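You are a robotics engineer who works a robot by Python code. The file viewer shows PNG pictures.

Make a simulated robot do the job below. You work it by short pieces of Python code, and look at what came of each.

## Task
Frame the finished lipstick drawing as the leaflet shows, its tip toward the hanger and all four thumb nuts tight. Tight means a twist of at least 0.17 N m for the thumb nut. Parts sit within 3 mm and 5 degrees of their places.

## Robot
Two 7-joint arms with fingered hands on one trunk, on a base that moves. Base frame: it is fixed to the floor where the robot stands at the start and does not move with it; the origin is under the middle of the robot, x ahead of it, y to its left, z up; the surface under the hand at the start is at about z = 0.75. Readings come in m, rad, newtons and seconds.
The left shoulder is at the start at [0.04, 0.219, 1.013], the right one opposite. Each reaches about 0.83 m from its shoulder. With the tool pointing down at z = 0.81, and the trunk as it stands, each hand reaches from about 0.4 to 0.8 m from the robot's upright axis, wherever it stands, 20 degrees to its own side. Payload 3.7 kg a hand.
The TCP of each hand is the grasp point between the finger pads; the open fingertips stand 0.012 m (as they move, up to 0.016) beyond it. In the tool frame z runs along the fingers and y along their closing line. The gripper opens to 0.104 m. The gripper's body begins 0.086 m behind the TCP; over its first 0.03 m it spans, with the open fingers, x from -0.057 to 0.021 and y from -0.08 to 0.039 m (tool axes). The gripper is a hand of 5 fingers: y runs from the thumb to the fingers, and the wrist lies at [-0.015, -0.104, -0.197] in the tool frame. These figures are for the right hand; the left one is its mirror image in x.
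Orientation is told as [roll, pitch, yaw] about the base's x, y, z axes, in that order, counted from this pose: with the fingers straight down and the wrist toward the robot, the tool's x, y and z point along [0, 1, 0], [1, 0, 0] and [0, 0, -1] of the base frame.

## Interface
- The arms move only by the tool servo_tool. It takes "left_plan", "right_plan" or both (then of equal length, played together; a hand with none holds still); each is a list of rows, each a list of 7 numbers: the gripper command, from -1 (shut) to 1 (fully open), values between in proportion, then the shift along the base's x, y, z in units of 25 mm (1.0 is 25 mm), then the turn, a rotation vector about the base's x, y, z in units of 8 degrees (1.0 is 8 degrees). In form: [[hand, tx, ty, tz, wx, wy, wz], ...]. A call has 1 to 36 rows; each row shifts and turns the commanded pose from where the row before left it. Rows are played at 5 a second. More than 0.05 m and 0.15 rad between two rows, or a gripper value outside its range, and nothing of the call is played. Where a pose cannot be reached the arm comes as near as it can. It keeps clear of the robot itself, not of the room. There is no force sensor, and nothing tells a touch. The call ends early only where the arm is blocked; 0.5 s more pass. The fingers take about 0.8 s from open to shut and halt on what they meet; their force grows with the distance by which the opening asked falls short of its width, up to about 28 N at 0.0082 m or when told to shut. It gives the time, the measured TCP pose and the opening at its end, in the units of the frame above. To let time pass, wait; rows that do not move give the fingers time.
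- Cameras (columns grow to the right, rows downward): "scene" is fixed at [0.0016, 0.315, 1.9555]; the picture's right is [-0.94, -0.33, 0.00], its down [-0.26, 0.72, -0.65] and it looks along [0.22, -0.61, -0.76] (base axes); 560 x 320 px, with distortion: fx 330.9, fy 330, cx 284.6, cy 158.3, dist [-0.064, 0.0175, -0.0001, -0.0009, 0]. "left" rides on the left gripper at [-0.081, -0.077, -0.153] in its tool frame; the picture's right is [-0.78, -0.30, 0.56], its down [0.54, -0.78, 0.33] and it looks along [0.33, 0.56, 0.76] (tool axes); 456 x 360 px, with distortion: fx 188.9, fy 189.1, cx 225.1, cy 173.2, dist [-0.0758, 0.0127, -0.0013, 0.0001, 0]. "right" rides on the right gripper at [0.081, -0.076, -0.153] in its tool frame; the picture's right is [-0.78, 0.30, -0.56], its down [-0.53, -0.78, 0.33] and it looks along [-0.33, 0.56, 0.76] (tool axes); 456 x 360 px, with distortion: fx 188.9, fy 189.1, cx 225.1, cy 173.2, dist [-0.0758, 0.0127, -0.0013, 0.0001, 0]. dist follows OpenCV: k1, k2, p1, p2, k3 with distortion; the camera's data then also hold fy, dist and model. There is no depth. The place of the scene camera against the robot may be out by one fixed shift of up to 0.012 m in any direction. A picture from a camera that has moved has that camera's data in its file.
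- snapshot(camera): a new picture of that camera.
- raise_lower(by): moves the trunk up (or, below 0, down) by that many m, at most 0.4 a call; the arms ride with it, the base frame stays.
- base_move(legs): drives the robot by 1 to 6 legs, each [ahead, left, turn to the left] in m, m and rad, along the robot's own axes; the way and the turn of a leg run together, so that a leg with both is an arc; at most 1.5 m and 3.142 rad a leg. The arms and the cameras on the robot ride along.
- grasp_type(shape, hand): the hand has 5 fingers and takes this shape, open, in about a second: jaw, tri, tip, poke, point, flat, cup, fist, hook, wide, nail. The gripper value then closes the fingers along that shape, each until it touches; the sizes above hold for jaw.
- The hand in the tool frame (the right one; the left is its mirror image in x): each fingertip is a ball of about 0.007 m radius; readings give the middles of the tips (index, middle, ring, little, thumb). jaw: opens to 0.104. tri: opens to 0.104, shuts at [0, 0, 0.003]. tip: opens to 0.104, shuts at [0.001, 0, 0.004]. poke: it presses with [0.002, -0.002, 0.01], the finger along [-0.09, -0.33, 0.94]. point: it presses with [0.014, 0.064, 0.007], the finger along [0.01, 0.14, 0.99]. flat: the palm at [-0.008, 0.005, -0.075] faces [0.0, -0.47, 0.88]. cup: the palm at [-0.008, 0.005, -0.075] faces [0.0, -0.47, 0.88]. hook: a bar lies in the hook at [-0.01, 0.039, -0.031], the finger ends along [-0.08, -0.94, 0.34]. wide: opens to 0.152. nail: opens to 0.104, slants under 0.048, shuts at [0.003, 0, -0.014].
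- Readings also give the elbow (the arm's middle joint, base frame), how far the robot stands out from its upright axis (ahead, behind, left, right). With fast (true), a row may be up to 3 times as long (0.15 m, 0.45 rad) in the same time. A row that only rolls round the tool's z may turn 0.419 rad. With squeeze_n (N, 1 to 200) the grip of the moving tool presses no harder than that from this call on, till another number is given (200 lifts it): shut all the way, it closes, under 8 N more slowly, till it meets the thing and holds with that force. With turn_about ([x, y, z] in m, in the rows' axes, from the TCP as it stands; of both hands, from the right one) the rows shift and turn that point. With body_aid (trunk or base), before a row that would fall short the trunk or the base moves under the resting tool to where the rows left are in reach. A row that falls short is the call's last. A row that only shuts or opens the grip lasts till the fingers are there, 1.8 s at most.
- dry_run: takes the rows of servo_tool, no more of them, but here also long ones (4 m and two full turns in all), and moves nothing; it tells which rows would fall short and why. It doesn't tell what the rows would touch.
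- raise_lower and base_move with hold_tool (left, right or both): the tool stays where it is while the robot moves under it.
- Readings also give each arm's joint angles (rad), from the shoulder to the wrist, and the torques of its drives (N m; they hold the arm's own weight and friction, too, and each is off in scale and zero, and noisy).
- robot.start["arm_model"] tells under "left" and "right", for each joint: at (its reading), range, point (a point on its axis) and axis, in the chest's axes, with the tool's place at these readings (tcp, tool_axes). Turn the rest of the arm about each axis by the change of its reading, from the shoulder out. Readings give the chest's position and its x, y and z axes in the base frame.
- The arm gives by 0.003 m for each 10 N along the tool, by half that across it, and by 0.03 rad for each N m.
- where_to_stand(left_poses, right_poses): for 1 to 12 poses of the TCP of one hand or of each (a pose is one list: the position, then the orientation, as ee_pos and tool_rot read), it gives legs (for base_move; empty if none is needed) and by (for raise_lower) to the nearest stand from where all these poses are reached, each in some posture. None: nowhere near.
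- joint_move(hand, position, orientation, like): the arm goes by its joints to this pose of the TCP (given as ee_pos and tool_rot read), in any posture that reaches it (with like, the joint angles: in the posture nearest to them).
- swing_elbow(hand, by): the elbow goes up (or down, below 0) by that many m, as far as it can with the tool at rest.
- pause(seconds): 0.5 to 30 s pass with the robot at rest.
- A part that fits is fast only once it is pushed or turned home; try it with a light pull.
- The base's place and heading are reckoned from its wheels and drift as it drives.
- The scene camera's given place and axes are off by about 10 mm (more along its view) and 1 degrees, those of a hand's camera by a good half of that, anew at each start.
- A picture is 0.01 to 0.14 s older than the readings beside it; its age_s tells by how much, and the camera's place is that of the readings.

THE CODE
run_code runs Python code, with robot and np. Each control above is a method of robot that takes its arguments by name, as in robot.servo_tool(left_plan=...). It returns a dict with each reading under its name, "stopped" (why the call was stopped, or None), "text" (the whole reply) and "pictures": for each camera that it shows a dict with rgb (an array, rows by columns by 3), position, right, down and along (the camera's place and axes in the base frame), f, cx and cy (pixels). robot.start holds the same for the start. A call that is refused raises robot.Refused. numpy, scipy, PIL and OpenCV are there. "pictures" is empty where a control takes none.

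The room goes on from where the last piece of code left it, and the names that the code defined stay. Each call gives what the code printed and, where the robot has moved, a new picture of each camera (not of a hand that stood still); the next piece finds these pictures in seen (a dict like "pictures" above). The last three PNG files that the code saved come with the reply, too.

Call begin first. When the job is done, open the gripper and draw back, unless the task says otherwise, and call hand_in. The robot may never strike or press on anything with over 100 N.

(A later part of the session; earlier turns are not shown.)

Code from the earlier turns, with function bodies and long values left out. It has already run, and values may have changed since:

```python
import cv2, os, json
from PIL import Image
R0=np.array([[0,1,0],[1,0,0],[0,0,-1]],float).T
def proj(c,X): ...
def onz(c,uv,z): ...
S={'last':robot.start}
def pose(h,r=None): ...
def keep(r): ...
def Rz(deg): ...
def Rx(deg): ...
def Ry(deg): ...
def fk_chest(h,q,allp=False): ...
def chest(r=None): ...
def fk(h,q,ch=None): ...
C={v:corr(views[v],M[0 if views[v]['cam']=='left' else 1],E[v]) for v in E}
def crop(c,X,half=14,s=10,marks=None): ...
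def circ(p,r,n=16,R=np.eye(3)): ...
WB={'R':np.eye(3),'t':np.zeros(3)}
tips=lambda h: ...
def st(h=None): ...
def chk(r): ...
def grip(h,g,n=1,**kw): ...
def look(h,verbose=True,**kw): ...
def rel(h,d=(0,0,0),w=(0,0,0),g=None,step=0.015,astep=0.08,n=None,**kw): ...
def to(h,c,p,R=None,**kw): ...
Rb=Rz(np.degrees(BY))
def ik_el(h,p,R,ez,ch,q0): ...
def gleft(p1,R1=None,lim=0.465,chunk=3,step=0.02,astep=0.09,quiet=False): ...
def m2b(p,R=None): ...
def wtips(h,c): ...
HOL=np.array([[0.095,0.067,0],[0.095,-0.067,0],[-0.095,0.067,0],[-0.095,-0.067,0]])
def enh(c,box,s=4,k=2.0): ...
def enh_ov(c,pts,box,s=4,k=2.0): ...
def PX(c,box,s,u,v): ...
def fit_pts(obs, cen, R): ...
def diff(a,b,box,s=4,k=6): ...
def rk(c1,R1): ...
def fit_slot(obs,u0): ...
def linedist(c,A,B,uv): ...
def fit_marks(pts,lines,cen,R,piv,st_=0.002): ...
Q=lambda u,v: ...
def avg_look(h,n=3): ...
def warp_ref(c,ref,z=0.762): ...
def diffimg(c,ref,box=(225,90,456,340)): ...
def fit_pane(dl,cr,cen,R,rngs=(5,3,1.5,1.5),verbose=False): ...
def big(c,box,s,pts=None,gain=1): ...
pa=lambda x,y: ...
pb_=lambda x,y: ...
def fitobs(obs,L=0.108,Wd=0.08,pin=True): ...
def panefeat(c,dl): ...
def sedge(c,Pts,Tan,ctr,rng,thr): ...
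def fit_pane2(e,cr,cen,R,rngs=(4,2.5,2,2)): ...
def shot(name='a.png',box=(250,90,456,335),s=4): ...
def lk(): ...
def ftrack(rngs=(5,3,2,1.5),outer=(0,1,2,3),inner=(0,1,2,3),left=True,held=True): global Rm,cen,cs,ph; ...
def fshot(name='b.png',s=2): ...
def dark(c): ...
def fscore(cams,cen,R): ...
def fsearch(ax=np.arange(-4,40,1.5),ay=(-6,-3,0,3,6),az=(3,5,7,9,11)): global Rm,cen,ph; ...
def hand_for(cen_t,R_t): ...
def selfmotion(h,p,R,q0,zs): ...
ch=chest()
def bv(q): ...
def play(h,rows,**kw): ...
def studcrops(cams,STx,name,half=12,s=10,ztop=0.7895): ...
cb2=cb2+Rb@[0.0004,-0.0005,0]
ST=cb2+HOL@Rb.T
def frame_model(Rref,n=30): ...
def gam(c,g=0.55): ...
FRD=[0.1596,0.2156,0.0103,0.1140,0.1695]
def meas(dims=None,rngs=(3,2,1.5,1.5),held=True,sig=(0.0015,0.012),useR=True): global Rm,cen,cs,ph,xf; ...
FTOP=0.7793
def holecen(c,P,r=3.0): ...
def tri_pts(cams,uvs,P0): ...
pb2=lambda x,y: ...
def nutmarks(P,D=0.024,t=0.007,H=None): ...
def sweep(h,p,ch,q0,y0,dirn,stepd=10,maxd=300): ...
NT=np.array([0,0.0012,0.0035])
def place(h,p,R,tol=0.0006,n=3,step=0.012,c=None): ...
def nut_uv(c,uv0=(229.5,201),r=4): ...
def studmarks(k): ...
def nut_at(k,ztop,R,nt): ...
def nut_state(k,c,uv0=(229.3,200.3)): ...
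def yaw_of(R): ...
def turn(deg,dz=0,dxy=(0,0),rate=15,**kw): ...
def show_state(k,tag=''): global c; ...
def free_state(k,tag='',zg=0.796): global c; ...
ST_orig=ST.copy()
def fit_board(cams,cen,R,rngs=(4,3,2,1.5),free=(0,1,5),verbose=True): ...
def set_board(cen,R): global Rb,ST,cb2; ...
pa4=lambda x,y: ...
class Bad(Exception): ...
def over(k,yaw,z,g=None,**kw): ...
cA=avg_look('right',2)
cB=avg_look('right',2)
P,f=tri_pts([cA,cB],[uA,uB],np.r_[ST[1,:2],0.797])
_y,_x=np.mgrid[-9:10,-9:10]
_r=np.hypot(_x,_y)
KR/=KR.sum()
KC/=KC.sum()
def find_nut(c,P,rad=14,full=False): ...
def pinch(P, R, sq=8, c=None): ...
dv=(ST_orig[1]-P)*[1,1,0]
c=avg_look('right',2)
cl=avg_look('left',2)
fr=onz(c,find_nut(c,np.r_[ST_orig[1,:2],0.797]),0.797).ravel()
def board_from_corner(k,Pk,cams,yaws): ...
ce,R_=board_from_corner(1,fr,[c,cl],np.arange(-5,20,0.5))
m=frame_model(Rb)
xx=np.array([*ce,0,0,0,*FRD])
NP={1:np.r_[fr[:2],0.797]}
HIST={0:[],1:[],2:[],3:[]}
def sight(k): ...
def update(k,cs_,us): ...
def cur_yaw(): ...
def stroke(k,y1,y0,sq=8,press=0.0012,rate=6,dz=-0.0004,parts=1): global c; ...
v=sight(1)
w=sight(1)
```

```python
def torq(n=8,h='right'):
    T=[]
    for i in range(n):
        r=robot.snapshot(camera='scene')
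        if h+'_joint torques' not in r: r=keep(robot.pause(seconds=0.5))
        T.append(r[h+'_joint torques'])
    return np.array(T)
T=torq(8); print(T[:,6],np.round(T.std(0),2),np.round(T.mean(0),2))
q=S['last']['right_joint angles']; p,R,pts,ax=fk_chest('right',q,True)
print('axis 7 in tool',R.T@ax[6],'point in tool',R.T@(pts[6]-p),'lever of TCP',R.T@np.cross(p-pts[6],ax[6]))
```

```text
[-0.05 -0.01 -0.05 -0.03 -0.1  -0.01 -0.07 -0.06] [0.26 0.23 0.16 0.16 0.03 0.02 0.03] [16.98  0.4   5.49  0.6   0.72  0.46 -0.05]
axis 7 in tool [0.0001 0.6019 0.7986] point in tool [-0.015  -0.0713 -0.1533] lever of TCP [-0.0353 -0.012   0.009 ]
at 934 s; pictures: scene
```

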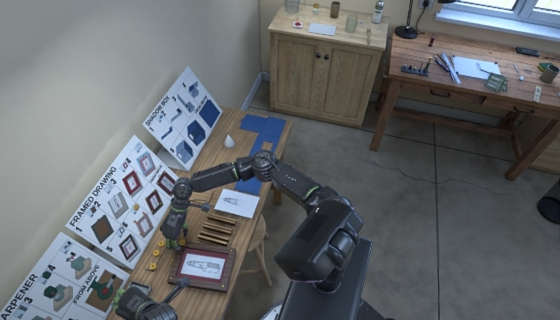

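```python
def board_check(lim=2.0,cams=None,quiet=True):
    global cb2,Rb,ST
    cl=look('left',False); y0=np.degrees(np.arctan2(Rb[1,0],Rb[0,0]))
    ce,R_=fit_board([cl]+(cams or []),cb2,Rb,rngs=(6,4,2.5,1.5),verbose=False); y=np.degrees(np.arctan2(R_[1,0],R_[0,0]))
    Rb=Rz(y); cb2=np.r_[ce[:2],0.7643]; ST=cb2+HOL@Rb.T
    return y,y-y0
def wrench(T1,T0,h='right'):
    q=S['last'][h+'_joint angles']; p,R,pts,ax=fk_chest(h,q,True); pn=p+R@NT
    J=np.array([np.r_[np.cross(ax[i],pn-pts[i]),ax[i]] for i in range(7)]); sg=np.array([0.6,0.6,0.4,0.4,0.08,0.08,0.03])
    pri=np.diag([1/10,1/10,1/10,1/0.08,1/0.08,1/2.])
    w=np.linalg.lstsq(np.vstack([J/sg[:,None],pri]),np.r_[(T1-T0)/sg,np.zeros(6)],rcond=None)[0]; return w
def stroke(k,y1,y0,sq=8,press=0.0012,rate=6,dz=-0.0004,parts=2,wr=False):
    global c
    d=(y1-cur_yaw()+90)%360-90; vs=[]
    if abs(d)>60:
        vs.append(sight(k)); turn(d,rate=14)
    elif abs(d)>1: turn(d,rate=8)
    vs.append(sight(k))
    if len(vs)==2: update(k,[v[0] for v in vs],[v[1] for v in vs])
    pinch(NP[k],Rz(y1)@R0,sq,vs[-1][0])
    if press: rel('right',[0,0,-press],n=1)
    moved=False; t7=[]
    for i in range(parts):
        turn((y0-y1)/parts,dz=dz/parts,rate=rate)
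        c=look('right',False); Q=c['p']+c['R']@NT; t7.append(S['last']['right_joint torques'][6])
        by,dby=board_check(cams=[c])
        if abs(dby)>1.5: moved=True; break
    op=S['last']['right_opening']
    if wr: T1=torq(4).mean(0)
    grip('right',-0.3,1)
    if wr: T0=torq(4).mean(0); print('wrench',np.round(wrench(T1,T0),2),end=' ')
    print('end off',np.round((Q-NP[k])*1000,1),'op',op,'t7',t7,'board yaw %.1f'%by,'t',S['last']['time_s'])
    rel('right',[0,0,0.019],step=0.007)
    if moved: raise Bad('board turned %.1f'%dby)
    if not 0.012<op<0.022: raise Bad('lost the nut')
print(board_check(cams=[w[0]]))
for i in range(3): stroke(1,85,-75,parts=3,wr=True)
v=sight(1); turn(160,rate=14); w=sight(1); update(1,[v[0],w[0]],[v[1],w[1]])
```

```text
(np.float64(11.804222479229951), np.float64(-0.31444734190750445))
wrench [-0.91  2.91 -0.02  0.01  0.    0.01] end off [-0.  -0.4 -5. ] op 0.0174 t7 [-0.1, 0.08, -0.01] board yaw 11.3 t 950.2
nut [511.9 -80.7 795.8] res 0.1 | wrench [ 1.05  0.88  0.04 -0.01 -0.01  0.03] end off [ 0.6  0.2 -5. ] op 0.0154 t7 [0.03, -0.05, 0.02] board yaw 11.6 t 971.0
nut [511.9 -81.1 795.6] res 0.1 | wrench [-1.73  1.21 -2.68  0.01  0.   -0.03] end off [-0.3  0.9 -4.7] op 0.0144 t7 [0.0, -0.01, -0.13] board yaw 11.5 t 991.7
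nut [511.7 -81.3 795.1] res 0.1 |
at 996 s; pictures: scene
```

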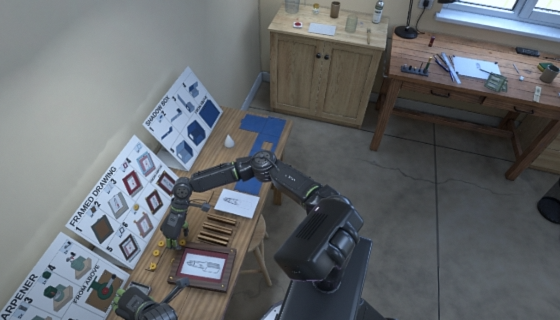

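```python
WR={}
def stroke(k,y1,y0,sq=8,press=0.0012,rate=6,dz=-0.0004,parts=2,nt=3):
    global c
    d=(y1-cur_yaw()+90)%360-90; vs=[]
    if abs(d)>60:
        vs.append(sight(k)); turn(d,rate=14)
    elif abs(d)>1: turn(d,rate=8)
    vs.append(sight(k))
    if len(vs)==2: update(k,[v[0] for v in vs],[v[1] for v in vs])
    pinch(NP[k],Rz(y1)@R0,sq,vs[-1][0])
    if press: rel('right',[0,0,-press],n=1)
    moved=False; t7=[]
    for i in range(parts):
        turn((y0-y1)/parts,dz=dz/parts,rate=rate)
        c=look('right',False); Q=c['p']+c['R']@NT; t7.append(S['last']['right_joint torques'][6])
        by,dby=board_check(cams=[c])
        if abs(dby)>1.5: moved=True; break
        if not 0.011<S['last']['right_opening']<0.022: break
    op=S['last']['right_opening']; T1=torq(nt).mean(0); WR['c']=c
    grip('right',-0.3,1)
    T0=torq(nt).mean(0); w=wrench(T1,T0); print('F',np.round(w[:3],1),'Mz %.2f'%w[5],end=' ')
    print('off',np.round((Q-NP[k])*1000,1),'op',op,'t7',t7,'board yaw %.1f'%by,'t',S['last']['time_s'])
    rel('right',[0,0,0.019],step=0.007)
    if moved: raise Bad('board turned %.1f'%dby)
    if not 0.011<op<0.022: raise Bad('lost the nut')
    return w[5]
for i in range(4):
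    mz=stroke(1,85,-75,parts=4)
    if abs(mz)>0.09: break
v=sight(1); turn(160,rate=14); w=sight(1); update(1,[v[0],w[0]],[v[1],w[1]])
```

```text
F [-3.1  2.9 -0.6] Mz -0.07 off [ 0.6  0.2 -4.3] op 0.0202 t7 [-0.03, -0.14, 0.01, -0.11] board yaw 11.0 t 1012.1
nut [511.7 -81.7 794.6] res 0.0 | F [-1.7  2.8 -0.7] Mz -0.06 off [-0.1  0.1 -4.5] op 0.0152 t7 [-0.05, 0.02, -0.05, -0.01] board yaw 10.8 t 1031.5
nut [511.6 -81.9 793.9] res 0.1 | F [ 0.   2.  -0.7] Mz -0.06 off [-0.8 -0.2 -4.9] op 0.0087 t7 [-0.09, -0.02, -0.11, 0.02] board yaw 12.3 t 1051.6
Traceback (most recent call last):
  File "code153", line 28, in <module>
    mz=stroke(1,85,-75,parts=4)
  File "code153", line 25, in stroke
    if not 0.011<op<0.022: raise Bad('lost the nut')
                           ^^^^^^^^^^^^^^^^^^^^^^^^^
Bad: lost the nut
at 1053 s; pictures: scene, right
```

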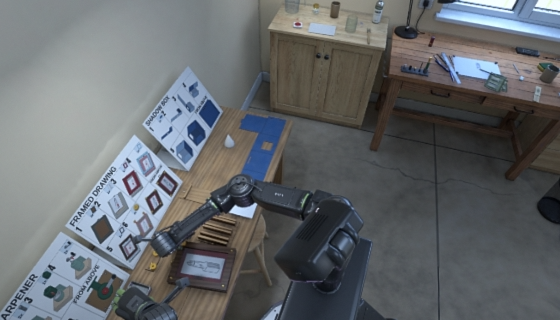

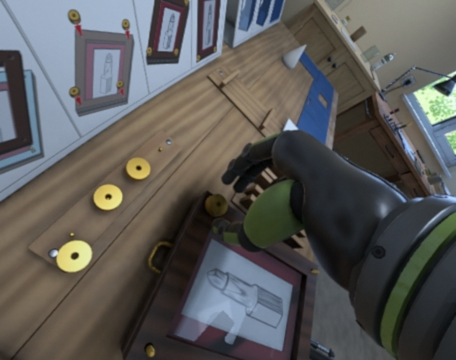

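```python
ids=[k for k in sorted(C) if C[k]['cam']=='right'][-5:]
v=sight(1); turn(160,rate=14); w=sight(1); update(1,[v[0],w[0]],[v[1],w[1]]); print(board_check(cams=[w[0]]))
tiles=[big(gam(C[k],0.6),(195,165,265,235),5,None,1.3) for k in ids]
Image.fromarray(np.hstack(tiles)).save('a.png')
cl=avg_look('left',3); Image.fromarray(crop(gam(cl,0.7),NP[1],22,16,marks=np.vstack([nutmarks(NP[1],0.023,0.009),circ(np.r_[NP[1][:2],FTOP],0.006,12)]))).save('b.png')
```

```text
nut [512.3 -81.  793.7] res 0.2 | (np.float64(12.044570553960797), np.float64(-0.2746942971820143))
at 1055 s; pictures: scene, right, a.png, b.png
```

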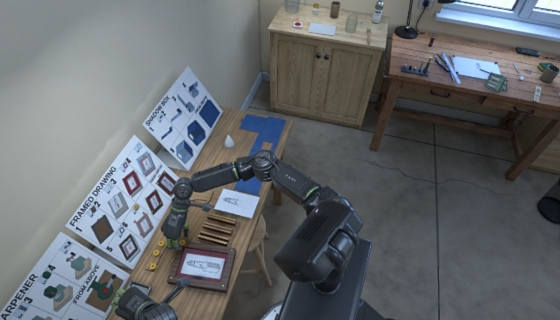

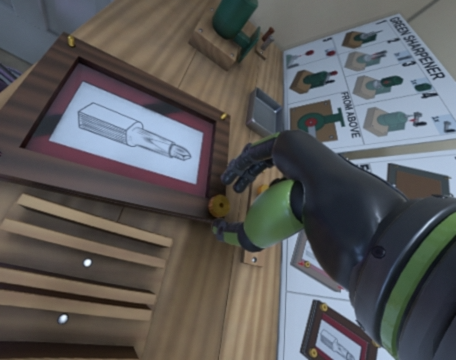

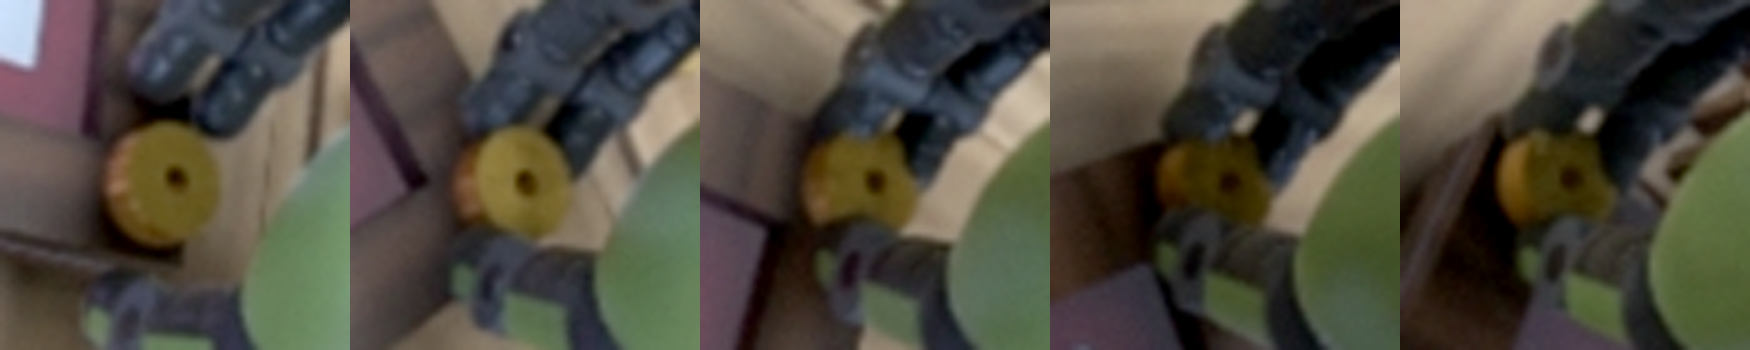

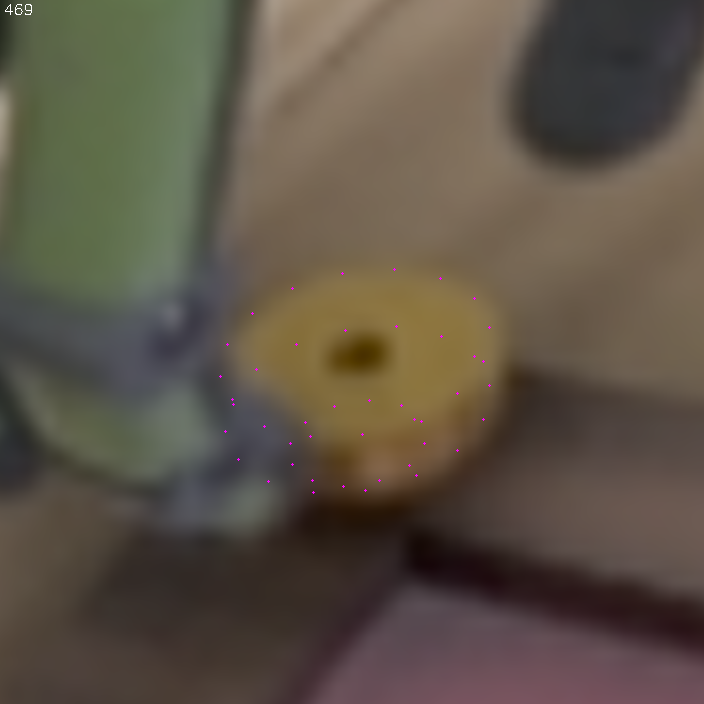

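```python
DEPTH=[0.0055]
def pinch(P,R,sq=8,c=None):
    dp=np.array([0,0,DEPTH[0]]); tgt=np.array(P)-dp-R@NT
    if c is None: c=look('right',False)
    if np.linalg.norm((tgt-c['p'])[:2])>0.002: to('right',c,np.r_[tgt[:2],c['p'][2]],R); c=look('right',False)
    to('right',c,tgt+[0,0,0.0005],R,step=0.007)
    for i in range(4):
        c=look('right',False); u=find_nut(c,P,8); Q=onz(c,u,P[2]).ravel(); tgt=0.5*(Q+P)-dp-R@NT; e=tgt-c['p']
        if np.linalg.norm(e)<0.0008 or i==3: break
        to('right',c,c['p']+0.75*e,R)
    if np.linalg.norm(e)>0.002: raise Bad('not centred %s'%e)
    WR['T0']=torq(3).mean(0)
    grip('right',-1,1,squeeze_n=min(sq,8))
    if sq>8: grip('right',-1,1,squeeze_n=sq)
    if not 0.012<S['last']['right_opening']<0.022: raise Bad('opening %s'%S['last']['right_opening'])
    return c
def steps(k,n,deg,rate=4,dz=-0.0001):
    global c
    tiles=[]
    for i in range(n+1):
        if i: turn(deg,dz=dz,rate=rate)
        c=look('right',False); Q=c['p']+c['R']@NT; T=torq(3).mean(0); by,dby=board_check(cams=[c])
        print('yaw %.1f'%yaw_of(c['R']),'off',np.round((Q-NP[k])*1000,1),'op',S['last']['right_opening'],'dT',np.round(T-WR['T0'],2),'board %.1f'%by,np.round(tips('right')[[0,1,4]]*1000).astype(int).tolist())
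        tiles.append(big(gam(c,0.6),(200,170,260,230),5,None,1.3)); WR['T1']=T
        if abs(dby)>1.5 or S['last']['right_opening']<0.010: break
    Image.fromarray(np.hstack(tiles[-6:])).save('a.png')
def letgo(lift=0.019):
    T1=torq(4).mean(0); grip('right',-0.3,1); T0=torq(4).mean(0); w=wrench(T1,T0); print('F',np.round(w[:3],1),'Mz %.2f'%w[5],'dt7 %.2f'%(T1-T0)[6]); rel('right',[0,0,lift],step=0.007); return w[5]
pinch(NP[1],Rz(85)@R0,15); steps(1,5,-16); letgo()
```

```text
yaw 85.2 off [ 0.7 -1.4 -5.1] op 0.0091 dT [-1.08  0.07 -0.31 -0.14 -0.18  0.22 -0.03] board 12.4 [[9, 12, 4], [-8, 14, 3], [-1, -9, 3]]
F [ 1.1  2.  -0.3] Mz -0.04 dt7 0.02
at 1070 s; pictures: scene, a.png
```

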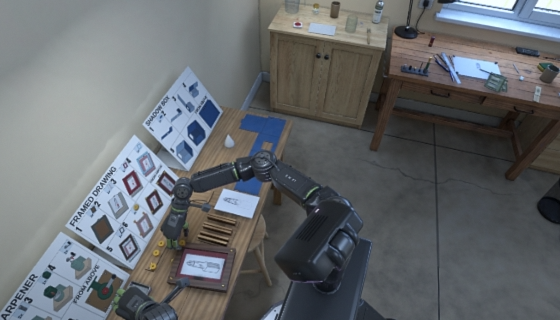

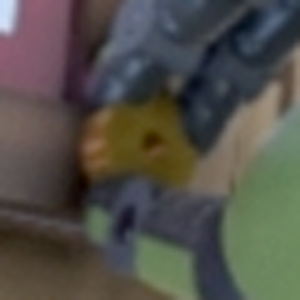

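```python
v=sight(1); turn(-60,rate=12); w=sight(1); update(1,[v[0],w[0]],[v[1],w[1]])
DEPTH[0]=0.0045
pinch(NP[1],Rz(25)@R0,3)
tl=[];tr=[]
for sq in (3,3,6,6,10,10):
    grip('right',-1,3,squeeze_n=sq); c=look('right',False); cl=avg_look('left',2)
    print(sq,S['last']['right_opening'],np.round((c['p']+c['R']@NT-NP[1])*1000,1),np.round(tips('right')[[0,1,4]]*1000,1).tolist(),np.round(np.array(S['last']['right_joint torques'])-WR['T0'],2))
    tr.append(big(gam(c,0.6),(200,170,260,230),5,None,1.3)); tl.append(crop(gam(cl,0.6),NP[1],30,5))
    if S['last']['right_opening']<0.011: break
Image.fromarray(np.vstack([np.hstack(tr),np.hstack(tl)])).save('a.png')
```

```text
nut [512.8 -80.2 794.9] res 0.2 | 3 0.0165 [ 0.5  0.1 -3.6] [[8.6, 14.8, 5.2], [-7.8, 16.7, 4.1], [0.0, -17.4, 2.9]] [-0.69  0.29 -0.38  0.96  0.31 -0.31 -0.01]
3 0.0165 [ 0.5  0.1 -3.5] [[8.6, 14.8, 5.2], [-7.8, 16.7, 4.1], [0.0, -17.4, 2.9]] [-0.94  0.61 -0.48  1.06  0.3  -0.38 -0.06]
6 0.0173 [ 0.1  0.  -3.9] [[9.5, 14.6, 4.1], [-9.2, 15.1, 4.1], [0.1, -15.8, 2.7]] [-0.82  0.71 -0.29  0.87  0.33 -0.41 -0.09]
6 0.0173 [ 0.2  0.  -3.9] [[9.5, 14.6, 4.1], [-9.2, 15.1, 4.1], [0.1, -15.8, 2.7]] [-0.52  0.68 -0.65  0.67  0.1  -0.38 -0.01]
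10 0.0161 [ 0.1  0.  -3.9] [[9.5, 14.6, 4.1], [-9.2, 15.1, 4.1], [0.1, -15.8, 2.7]] [-0.22  1.03 -0.39  1.11  0.2  -0.42 -0.06]
10 0.0156 [ 0.2 -0.1 -3.8] [[9.5, 14.6, 4.1], [-9.2, 15.1, 4.1], [0.1, -15.8, 2.7]] [-0.44  0.69 -0.52  0.47  0.17 -0.3  -0.1 ]
at 1081 s; pictures: scene, right, a.png
```

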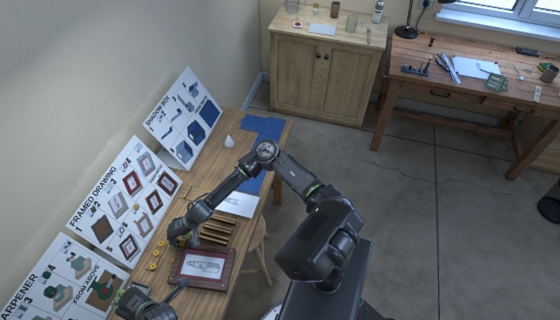

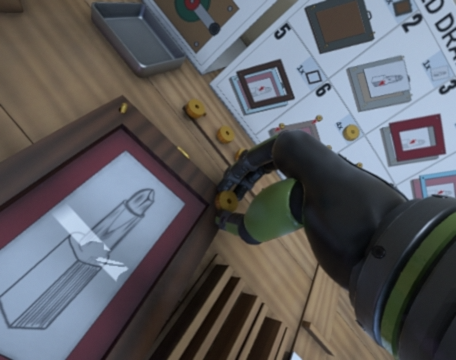

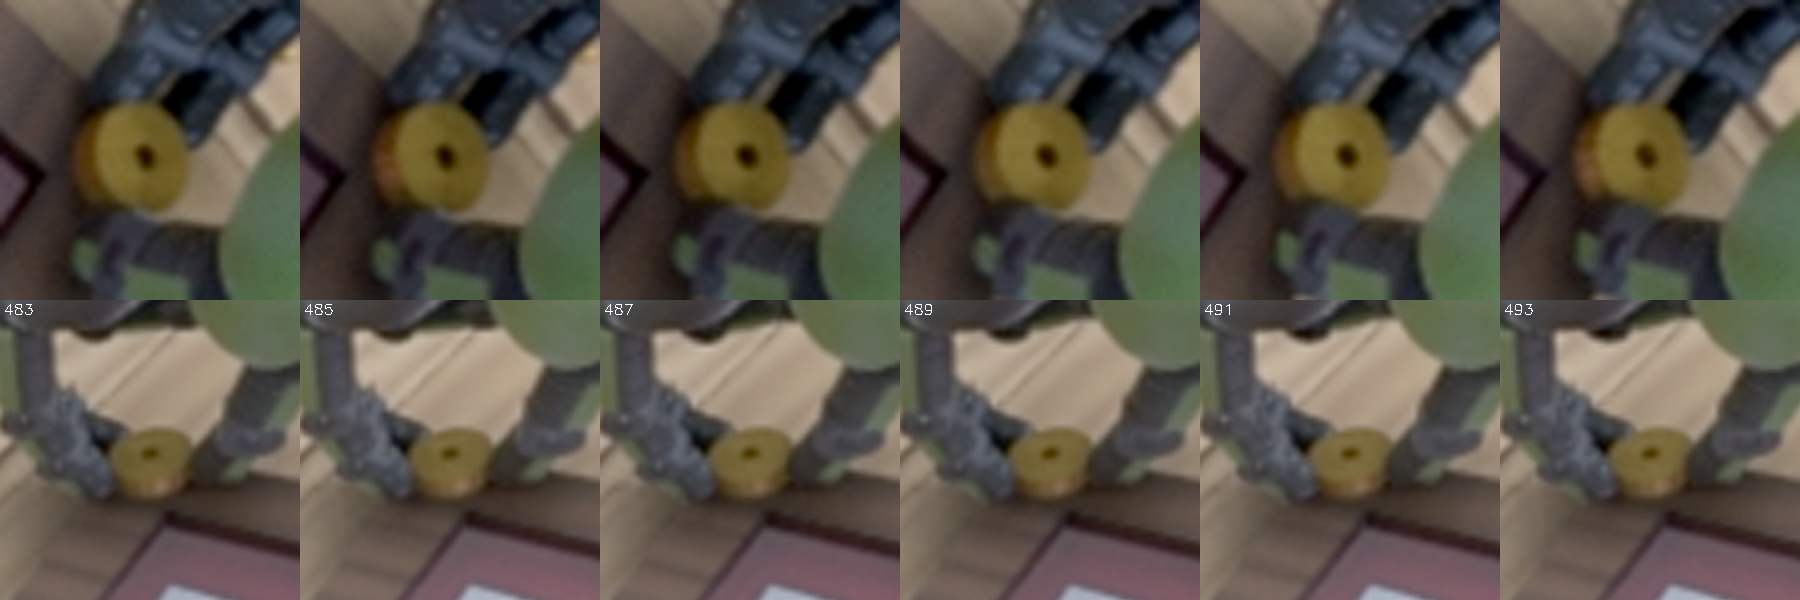

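```python
tl=[];tr=[]
for sq in (13,13,17,17,22,22):
    grip('right',-1,3,squeeze_n=sq); c=look('right',False); cl=avg_look('left',2)
    print(sq,S['last']['right_opening'],np.round((c['p']+c['R']@NT-NP[1])*1000,1),np.round(tips('right')[[0,1,4]]*1000,1).tolist(),np.round(np.array(S['last']['right_joint torques'])-WR['T0'],2))
    tr.append(big(gam(c,0.6),(200,170,260,230),5,None,1.3)); tl.append(crop(gam(cl,0.6),NP[1],30,5))
    if S['last']['right_opening']<0.011: break
Image.fromarray(np.vstack([np.hstack(tr),np.hstack(tl)])).save('a.png'); print(S['last']['text'][-900:])
```

```text
13 0.0158 [ 0.1  0.1 -3.9] [[8.1, 15.5, 4.4], [-9.2, 15.1, 4.1], [0.1, -15.8, 2.7]] [-0.31  0.63 -0.52  0.49  0.2  -0.37 -0.08]
13 0.0161 [ 0.2 -0.  -4. ] [[9.1, 13.9, 3.5], [-9.2, 15.1, 4.1], [0.5, -15.2, 1.5]] [-0.87  0.31 -0.13  0.42  0.08 -0.33 -0.02]
17 0.0156 [-0.3  0.5 -3.8] [[10.1, 14.9, 3.3], [-9.2, 15.1, 4.1], [0.5, -15.2, 1.5]] [-0.23  0.63 -0.55 -0.07  0.05 -0.27 -0.11]
17 0.0158 [-0.2  0.7 -3.9] [[7.6, 14.5, 3.9], [-9.2, 15.1, 4.1], [0.5, -15.2, 1.5]] [-0.08  0.99 -0.42  0.1   0.07 -0.43 -0.04]
22 0.0147 [-0.1  0.6 -4. ] [[8.2, 15.0, 5.0], [-9.2, 15.1, 4.1], [0.5, -15.2, 1.5]] [ 0.31  0.69 -0.   -0.03  0.   -0.44 -0.11]
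22 0.0142 [ 0.1  0.  -4. ] [[10.0, 14.1, 3.7], [-8.3, 14.3, 3.4], [0.5, -15.2, 1.5]] [-0.12  0.55 -0.22  0.73  0.13 -0.21  0.  ]
17, 0.529, -1.838, 0.463]
left_joint torques: [11.63, 2.74, 3.54, 1.38, -0.41, 1.02, -0.05]
left_elbow: [0.2005, 0.3673, 0.913]
right_ee_pos: [0.5123, -0.0843, 0.7939]
right_tool_rot: [-0.004, 0.002, 0.432]
right_opening: 0.0142
right_shape: tri
right_fingertips: [[0.01, 0.0141, 0.0037], [-0.0083, 0.0143, 0.0034], [-0.0252, -0.0048, -0.065], [-0.0369, -0.0054, -0.0699], [0.0005, -0.0152, 0.0015]]
right_joint angles: [1.546, 0.576, -1.941, 1.606, 0.979, -0.712, 0.939]
right_joint torques: [15.42, 0.45, 5.52, -0.01, -0.21, 0.38, -0.03]
right_elbow: [0.2634, -0.3628, 1.1029]
right joints allow a turn about the tool's z of: [2.443, -0.175]
trunk travel left (down, up): [-0.355, 0.117]
robot x, y, heading: [-0.0521, 0.0152, -0.01]
stands out: [0.617, 0.371, 0.424, 0.451]
chest position: [-0.045, 0.0136, 1.1161]
chest axes: [[1.0, -0.008, -0.0025], [0.008, 1.0, -0.0002], [0.0025, 0.0002, 1.0]]
at 1086 s; pictures: scene, a.png
```

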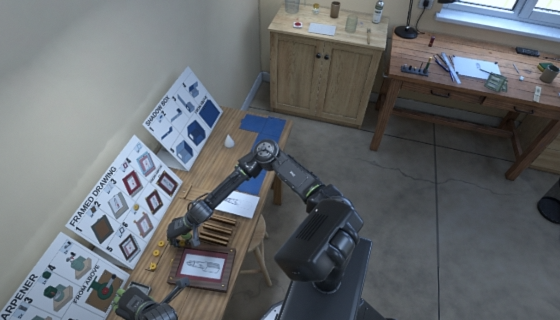

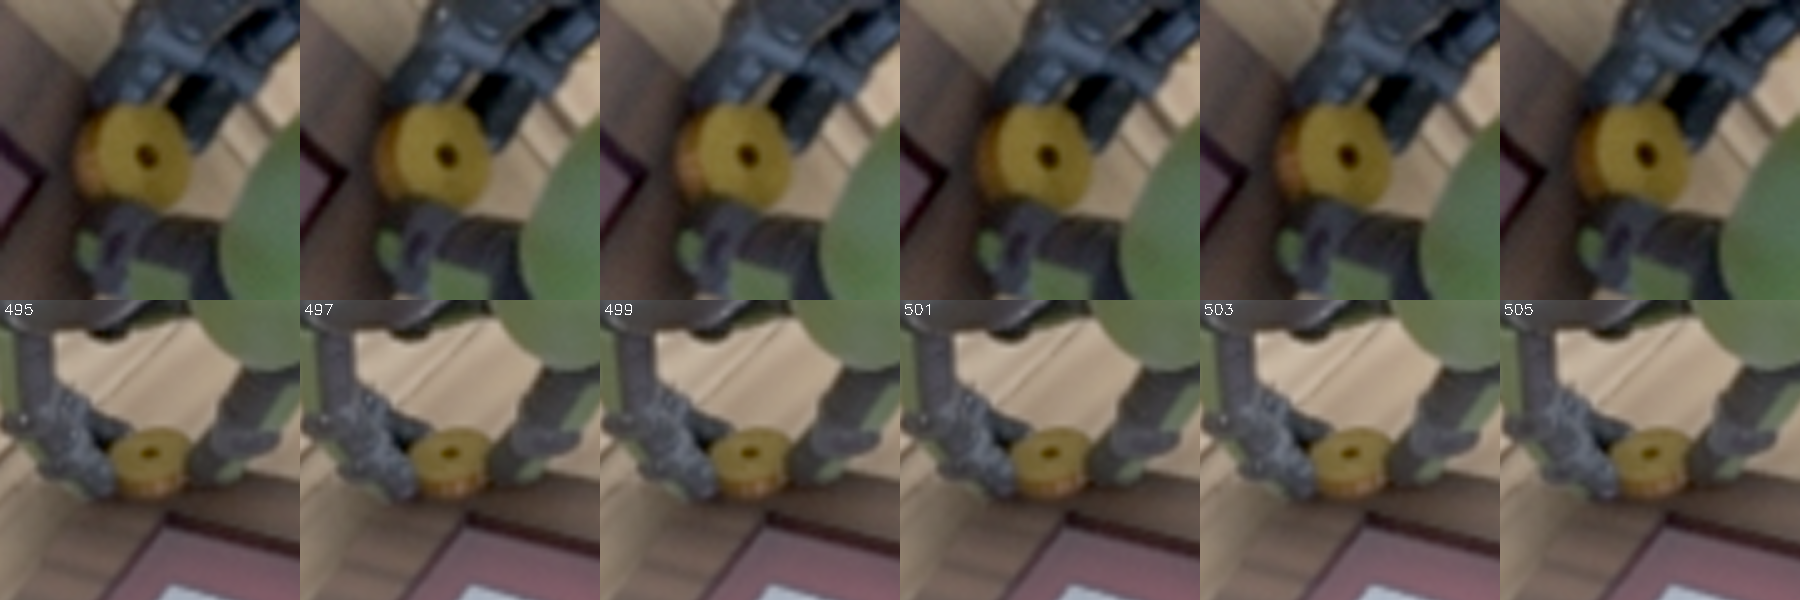

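```python
WR['T0']=torq(4).mean(0)
steps(1,5,-15,dz=0)
```

```text
yaw 25.0 off [ 0.1  0.4 -3.9] op 0.0148 dT [-0.42  0.37  0.15 -0.02 -0.03 -0.1   0.06] board 12.9 [[10, 14, 5], [-7, 14, 4], [1, -15, 2]]
yaw 10.5 off [-0.6 -0.5 -3.7] op 0.0147 dT [ 0.08 -0.13  0.39 -0.35 -0.36 -0.16  0.07] board 12.5 [[10, 13, 4], [-8, 14, 5], [0, -16, 2]]
yaw -5.0 off [-0.5  0.2 -3.9] op 0.0142 dT [ 0.73 -0.75  0.8   0.94 -0.4  -0.01  0.14] board 12.4 [[8, 14, 4], [-9, 14, 4], [0, -16, 2]]
yaw -19.9 off [-0.3 -0.3 -4. ] op 0.0144 dT [ 0.32  0.06 -0.28 -0.19 -0.58 -0.41  0.12] board 12.3 [[10, 13, 4], [-7, 14, 4], [0, -16, 2]]
yaw -34.7 off [-0.2  0.2 -4.1] op 0.0146 dT [ 0.07 -1.86  0.04  0.92 -0.15 -0.1   0.12] board 12.4 [[8, 14, 4], [-9, 14, 4], [1, -15, 3]]
yaw -49.7 off [ 0.1  0.5 -4. ] op 0.0142 dT [ 0.98 -0.42 -0.28  0.25 -0.31 -0.56  0.09] board 12.4 [[9, 13, 4], [-8, 15, 4], [-1, -15, 2]]
at 1103 s; pictures: scene, right, a.png
```

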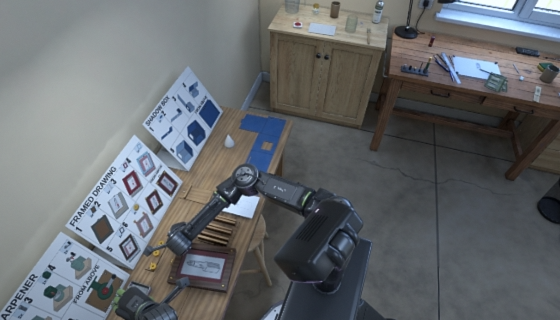

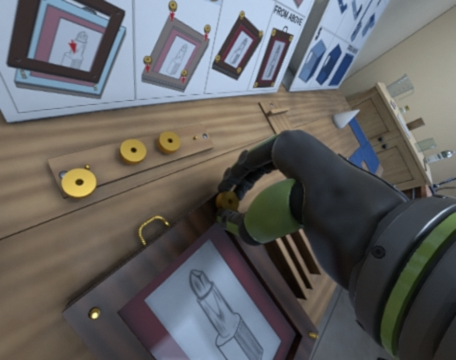

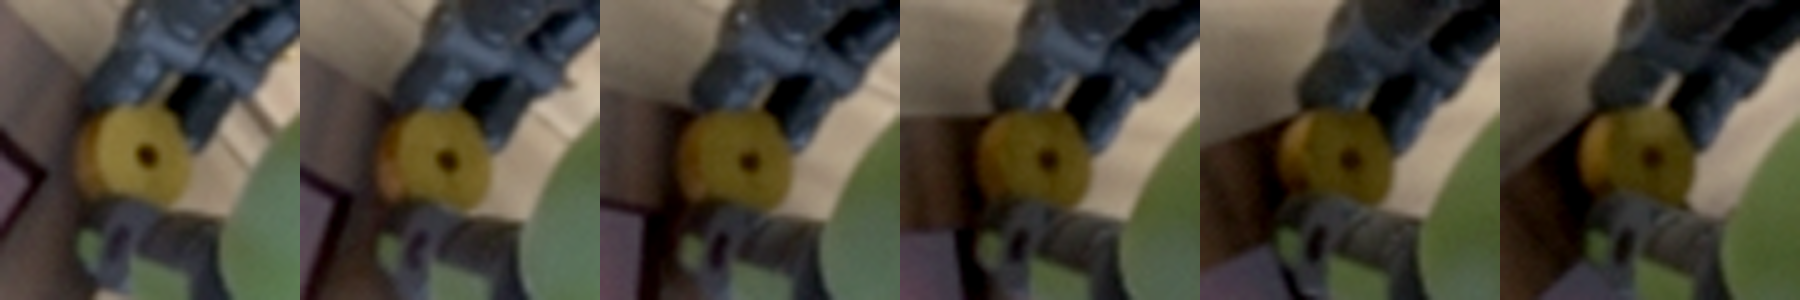

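```python
letgo(); DEPTH[0]=0.0036
def stroke(k,y1,y0,sq=12,press=0.0,rate=6,dz=-0.0002,parts=4,nt=2,tlim=0.2,verbose=False):
    global c
    d=(y1-cur_yaw()+90)%360-90; vs=[]
    if abs(d)>90:
        vs.append(sight(k)); turn(d,rate=14)
    elif abs(d)>1: turn(d,rate=10)
    vs.append(sight(k))
    if len(vs)==2: update(k,[v[0] for v in vs],[v[1] for v in vs])
    pinch(NP[k],Rz(y1)@R0,sq,vs[-1][0])
    if press: rel('right',[0,0,-press],n=1)
    why=None; t7=[]; ops=[]; by0=board_check()[0]; tiles=[]
    for i in range(parts):
        turn((y0-y1)/parts,dz=dz/parts,rate=rate)
        c=look('right',False); Q=c['p']+c['R']@NT; T=np.vstack([[S['last']['right_joint torques']],torq(nt-1)]).mean(0) if nt>1 else S['last']['right_joint torques']
        t7.append(round(float(T[6]+0.05),2)); ops.append(round(S['last']['right_opening']*1000)); by,dby=board_check(cams=[c]); tiles.append(big(gam(c,0.6),(200,170,260,230),4,None,1.3))
        if abs(dby)>1.5 or abs(by-by0)>3: why='board'; break
        if not 0.011<S['last']['right_opening']<0.022: why='grip'; break
        if t7[-1]>tlim: why='twist'; break
    Image.fromarray(np.hstack(tiles[-8:])).save('a.png')
    print('off',np.round((Q-NP[k])*1000,1),'op',ops,'t7',t7,'board %.1f>%.1f'%(by0,by),'yaw %.0f'%yaw_of(c['R']),why,end=' ')
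    mz=letgo()
    return why,mz
for i in range(3):
    why,mz=stroke(1,85,-75,sq=16,parts=8)
    if why: break
```

```text
F [ 0.4  2.5 -0.1] Mz -0.05 dt7 0.10
nut [511.9 -81.  794.3] res 0.7 | off [ 0.  -0.  -3.1] op [14, 14, 14, 14, 14, 13] t7 [0.04, 0.04, 0.1, 0.16, 0.12, 0.01] board 12.2>10.3 yaw -35 board F [-3.  -1.1  0. ] Mz -0.05 dt7 -0.08
at 1134 s; pictures: scene, right, a.png
```

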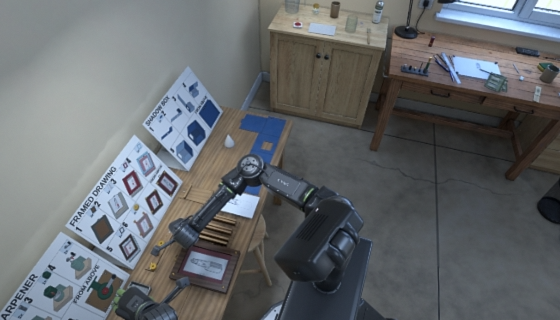

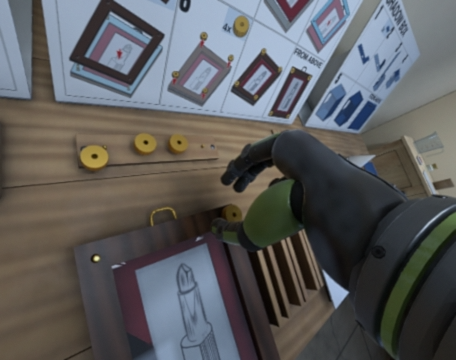

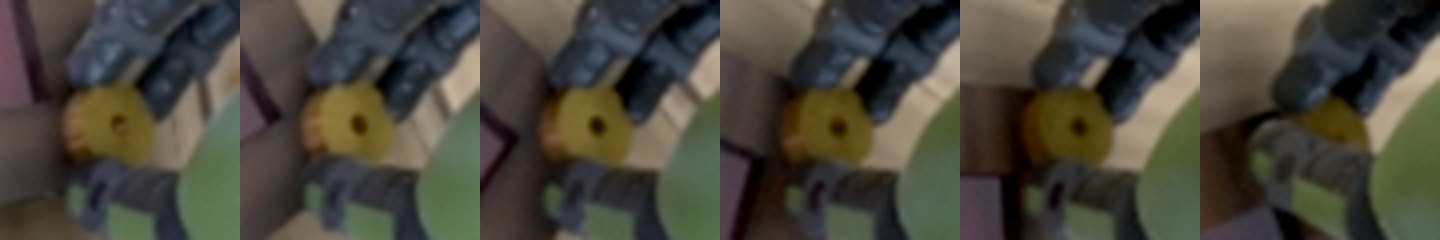

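```python
v=sight(1); turn(85-cur_yaw(),rate=14); w=sight(1); update(1,[v[0],w[0]],[v[1],w[1]]); print(board_check(cams=[w[0]]),cb2,np.round(ST,4))
ch=chest(); qL=np.array(S['last']['left_joint angles'])
ph_=cb2+Rb@[-0.02,0.069,0]; ph_[2]=0.79
for yaw,pit,rol in ((-30,0,0),(-30,-20,0),(-45,-25,0),(-10,-10,-20)):
    R=Rz(yaw)@Ry(pit)@Rx(rol)@R0; print(yaw,pit,rol)
    for ez in (0.88,0.95,1.05,1.15,1.25):
        qa,qb,e=ik_el('left',*m2b(ph_,R),ez,ch,qL); pts=fk('left',qb,ch)[2]
        print('   ',ez,np.round(qb,2),'elbow',np.round(pts[3],3),'%.4f'%e)
```

```text
Traceback (most recent call last):
  File "code160", line 1, in <module>
    v=sight(1); turn(85-cur_yaw(),rate=14); w=sight(1); update(1,[v[0],w[0]],[v[1],w[1]]); print(board_check(cams=[w[0]]),cb2,np.round(ST,4))
  File "code150", line 3, in sight
    c=avg_look('right',2); u=find_nut(c,NP[k],14); return c,u
                             ~~~~~~~~^^^^^^^^^^^^
  File "code148", line 9, in find_nut
    if sc.flat[i]<0.02: raise Bad('no nut (%.2f)'%sc.flat[i])
                        ^^^^^^^^^^^^^^^^^^^^^^^^^^^^^^^^^^^^^
Bad: no nut (-0.34)
at 1134 s; pictures: none, as the robot has not moved
```

```python
rel('right',[0,0,0.008]); turn(85-cur_yaw(),rate=14)
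c=avg_look('right',2); u=find_nut(c,NP[1],25); NP[1]=onz(c,u,0.794).ravel(); print(NP[1],board_check(cams=[c]),cb2,np.round(ST,4))
ch=chest(); qL=np.array(S['last']['left_joint angles'])
ph_=cb2+Rb@[-0.02,0.069,0]; ph_[2]=0.79
for yaw,pit,rol in ((-30,0,0),(-30,-20,0),(-45,-25,0),(-10,-10,-20)):
    R=Rz(yaw)@Ry(pit)@Rx(rol)@R0; print(yaw,pit,rol)
    for ez in (0.88,0.95,1.05,1.15,1.25):
        qa,qb,e=ik_el('left',*m2b(ph_,R),ez,ch,qL); pts=fk('left',qb,ch)[2]
        print('   ',ez,np.round(qb,2),'elbow',np.round(pts[3],3),'%.4f'%e)
```

```text
[ 0.5001 -0.099   0.794 ] (np.float64(6.190134385590978), np.float64(-4.143209366661672)) [ 0.3974 -0.0417  0.7643] [[ 0.4846  0.0352  0.7643]
 [ 0.499  -0.098   0.7643]
 [ 0.2957  0.0147  0.7643]
 [ 0.3102 -0.1185  0.7643]]
-30 0 0
    0.88 [ 0.6   0.39 -0.96  2.04  0.4  -1.47  0.6 ] elbow [0.175 0.336 0.88 ] 0.0000
    0.95 [ 0.91  0.52 -1.31  2.04  0.52 -1.32  0.9 ] elbow [0.225 0.372 0.95 ] 0.0000
    1.05 [ 1.33  0.53 -1.78  2.04  0.61 -1.11  1.26] elbow [0.272 0.374 1.05 ] 0.0000
    1.15 [ 1.71  0.37 -2.21  2.04  0.61 -0.88  1.65] elbow [0.296 0.332 1.15 ] 0.0000
    1.25 [ 2.05 -0.01 -2.63  2.04  0.36 -0.61  2.37] elbow [0.286 0.218 1.25 ] 0.0000
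-30 -20 0
    0.88 [ 0.49  0.57 -1.08  2.17  0.03 -1.08  0.81] elbow [0.134 0.387 0.88 ] 0.0000
    0.95 [ 0.86  0.66 -1.5   2.17  0.   -1.08  1.2 ] elbow [0.198 0.409 0.95 ] 0.0000
    1.05 [ 1.34  0.58 -2.03  2.17 -0.04 -1.08  1.69] elbow [0.263 0.389 1.05 ] 0.0000
    1.15 [ 1.72  0.3  -2.47  2.17 -0.07 -1.11  2.22] elbow [0.302 0.312 1.15 ] 0.0000
    1.25 [ 2.07 -0.39 -2.94  2.18 -0.08 -1.13  3.13] elbow [0.26  0.106 1.242] 0.0119
-45 -25 0
    0.88 [ 0.39  0.64 -0.93  2.11  0.33 -0.75  0.41] elbow [0.107 0.408 0.88 ] 0.0000
    0.95 [ 0.77  0.77 -1.39  2.11  0.09 -0.67  0.94] elbow [0.169 0.438 0.95 ] 0.0000
    1.05 [ 1.32  0.71 -2.04  2.11 -0.24 -0.7   1.64] elbow [0.24  0.424 1.05 ] 0.0000
    1.15 [ 1.73  0.4  -2.56  2.11 -0.47 -0.88  2.3 ] elbow [0.292 0.344 1.15 ] 0.0000
    1.25 [ 2.02 -0.25 -3.02  2.14 -0.48 -1.17  3.07] elbow [0.28  0.15  1.236] 0.0213
-10 -10 -20
    0.88 [ 0.49  0.56 -1.    2.14  0.2  -1.15  1.14] elbow [0.136 0.386 0.88 ] 0.0000
    0.95 [ 0.85  0.67 -1.41  2.14  0.19 -1.08  1.51] elbow [0.194 0.414 0.95 ] 0.0000
    1.05 [ 1.33  0.62 -1.96  2.14  0.15 -1.01  1.99] elbow [0.256 0.402 1.05 ] 0.0000
    1.15 [ 1.72  0.38 -2.42  2.14  0.06 -0.96  2.52] elbow [0.295 0.336 1.15 ] 0.0000
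    1.25 [ 2.07 -0.34 -2.96  2.15 -0.14 -0.98 -2.71] elbow [0.265 0.121 1.247] 0.0049
at 1136 s; pictures: scene, right
```

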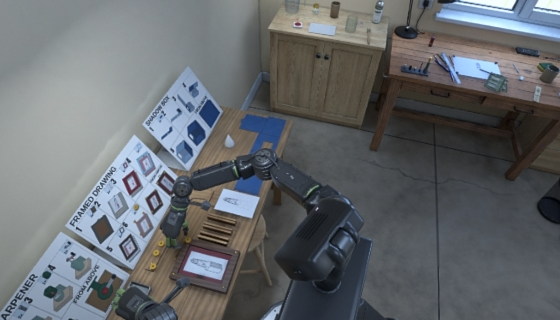

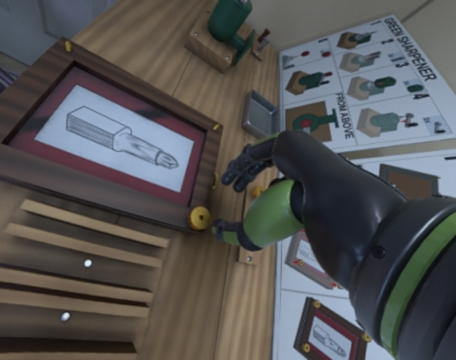

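```python
chk(robot.grasp_type(shape='poke',hand='left'))
def left_hold(bx,by,R,press=0.004):
    global cl
    P=cb2+Rb@[bx,by,0]; tipt=np.array([-0.002,0.001,0.003])
    P[2]=FTOP+0.0085
    gleft(P+[0,0,0.03]-R@tipt,R,quiet=True)
    cl=look('left',False); tip=wtips('left',cl)[0]
    rel('left',WB['R'].T@(P+[0,0,0.004]-tip),step=0.008); cl=look('left',False); tip=wtips('left',cl)[0]; T0=torq(3,'left').mean(0)
    rel('left',WB['R'].T@(P-[0,0,press]-tip),step=0.002); cl=look('left',False); T1=torq(3,'left').mean(0)
    print('tip-target mm',np.round((wtips('left',cl)[0]-P)*1000,1),'force',np.round(wrench(T1,T0,'left')[:3],1)); st('left')
RL=Rz(-30)@R0
gleft([0.40,0.10,0.90],Rz(-25)@Ry(-5)@R0,quiet=True); print(tips('left')[0])
left_hold(-0.02,0.069,RL)
print(board_check()); m=frame_model(Rb); xx=np.array([*cb2[:2],0.7742,0,0,0,*FRD])
Image.fromarray(big(cl,(130,0,456,300),4,m(xx,cl)[0],1.1)).save('a.png')
```

```text
[-0.0031  0.0003  0.0031]
tip-target mm [-0.9 -0.4  0.8] force [-0.1 -1.6 -8. ]
left [0.3736, 0.0237, 0.7902] [ -0.3  -0.3 -30.4] open 0.0002 elbow [0.143, 0.3029, 0.8467] q [0.45, 0.269, -0.766, 2.04, 0.311, -1.529, 0.405]
out [0.624, 0.37, 0.36, 0.425] base [-0.0521, 0.0152, -0.01] chest [-0.0463, 0.0134, 1.1197] t 1148.4
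(np.float64(6.426726247261037), np.float64(0.23659186167005863))
at 1148 s; pictures: scene, left, a.png
```

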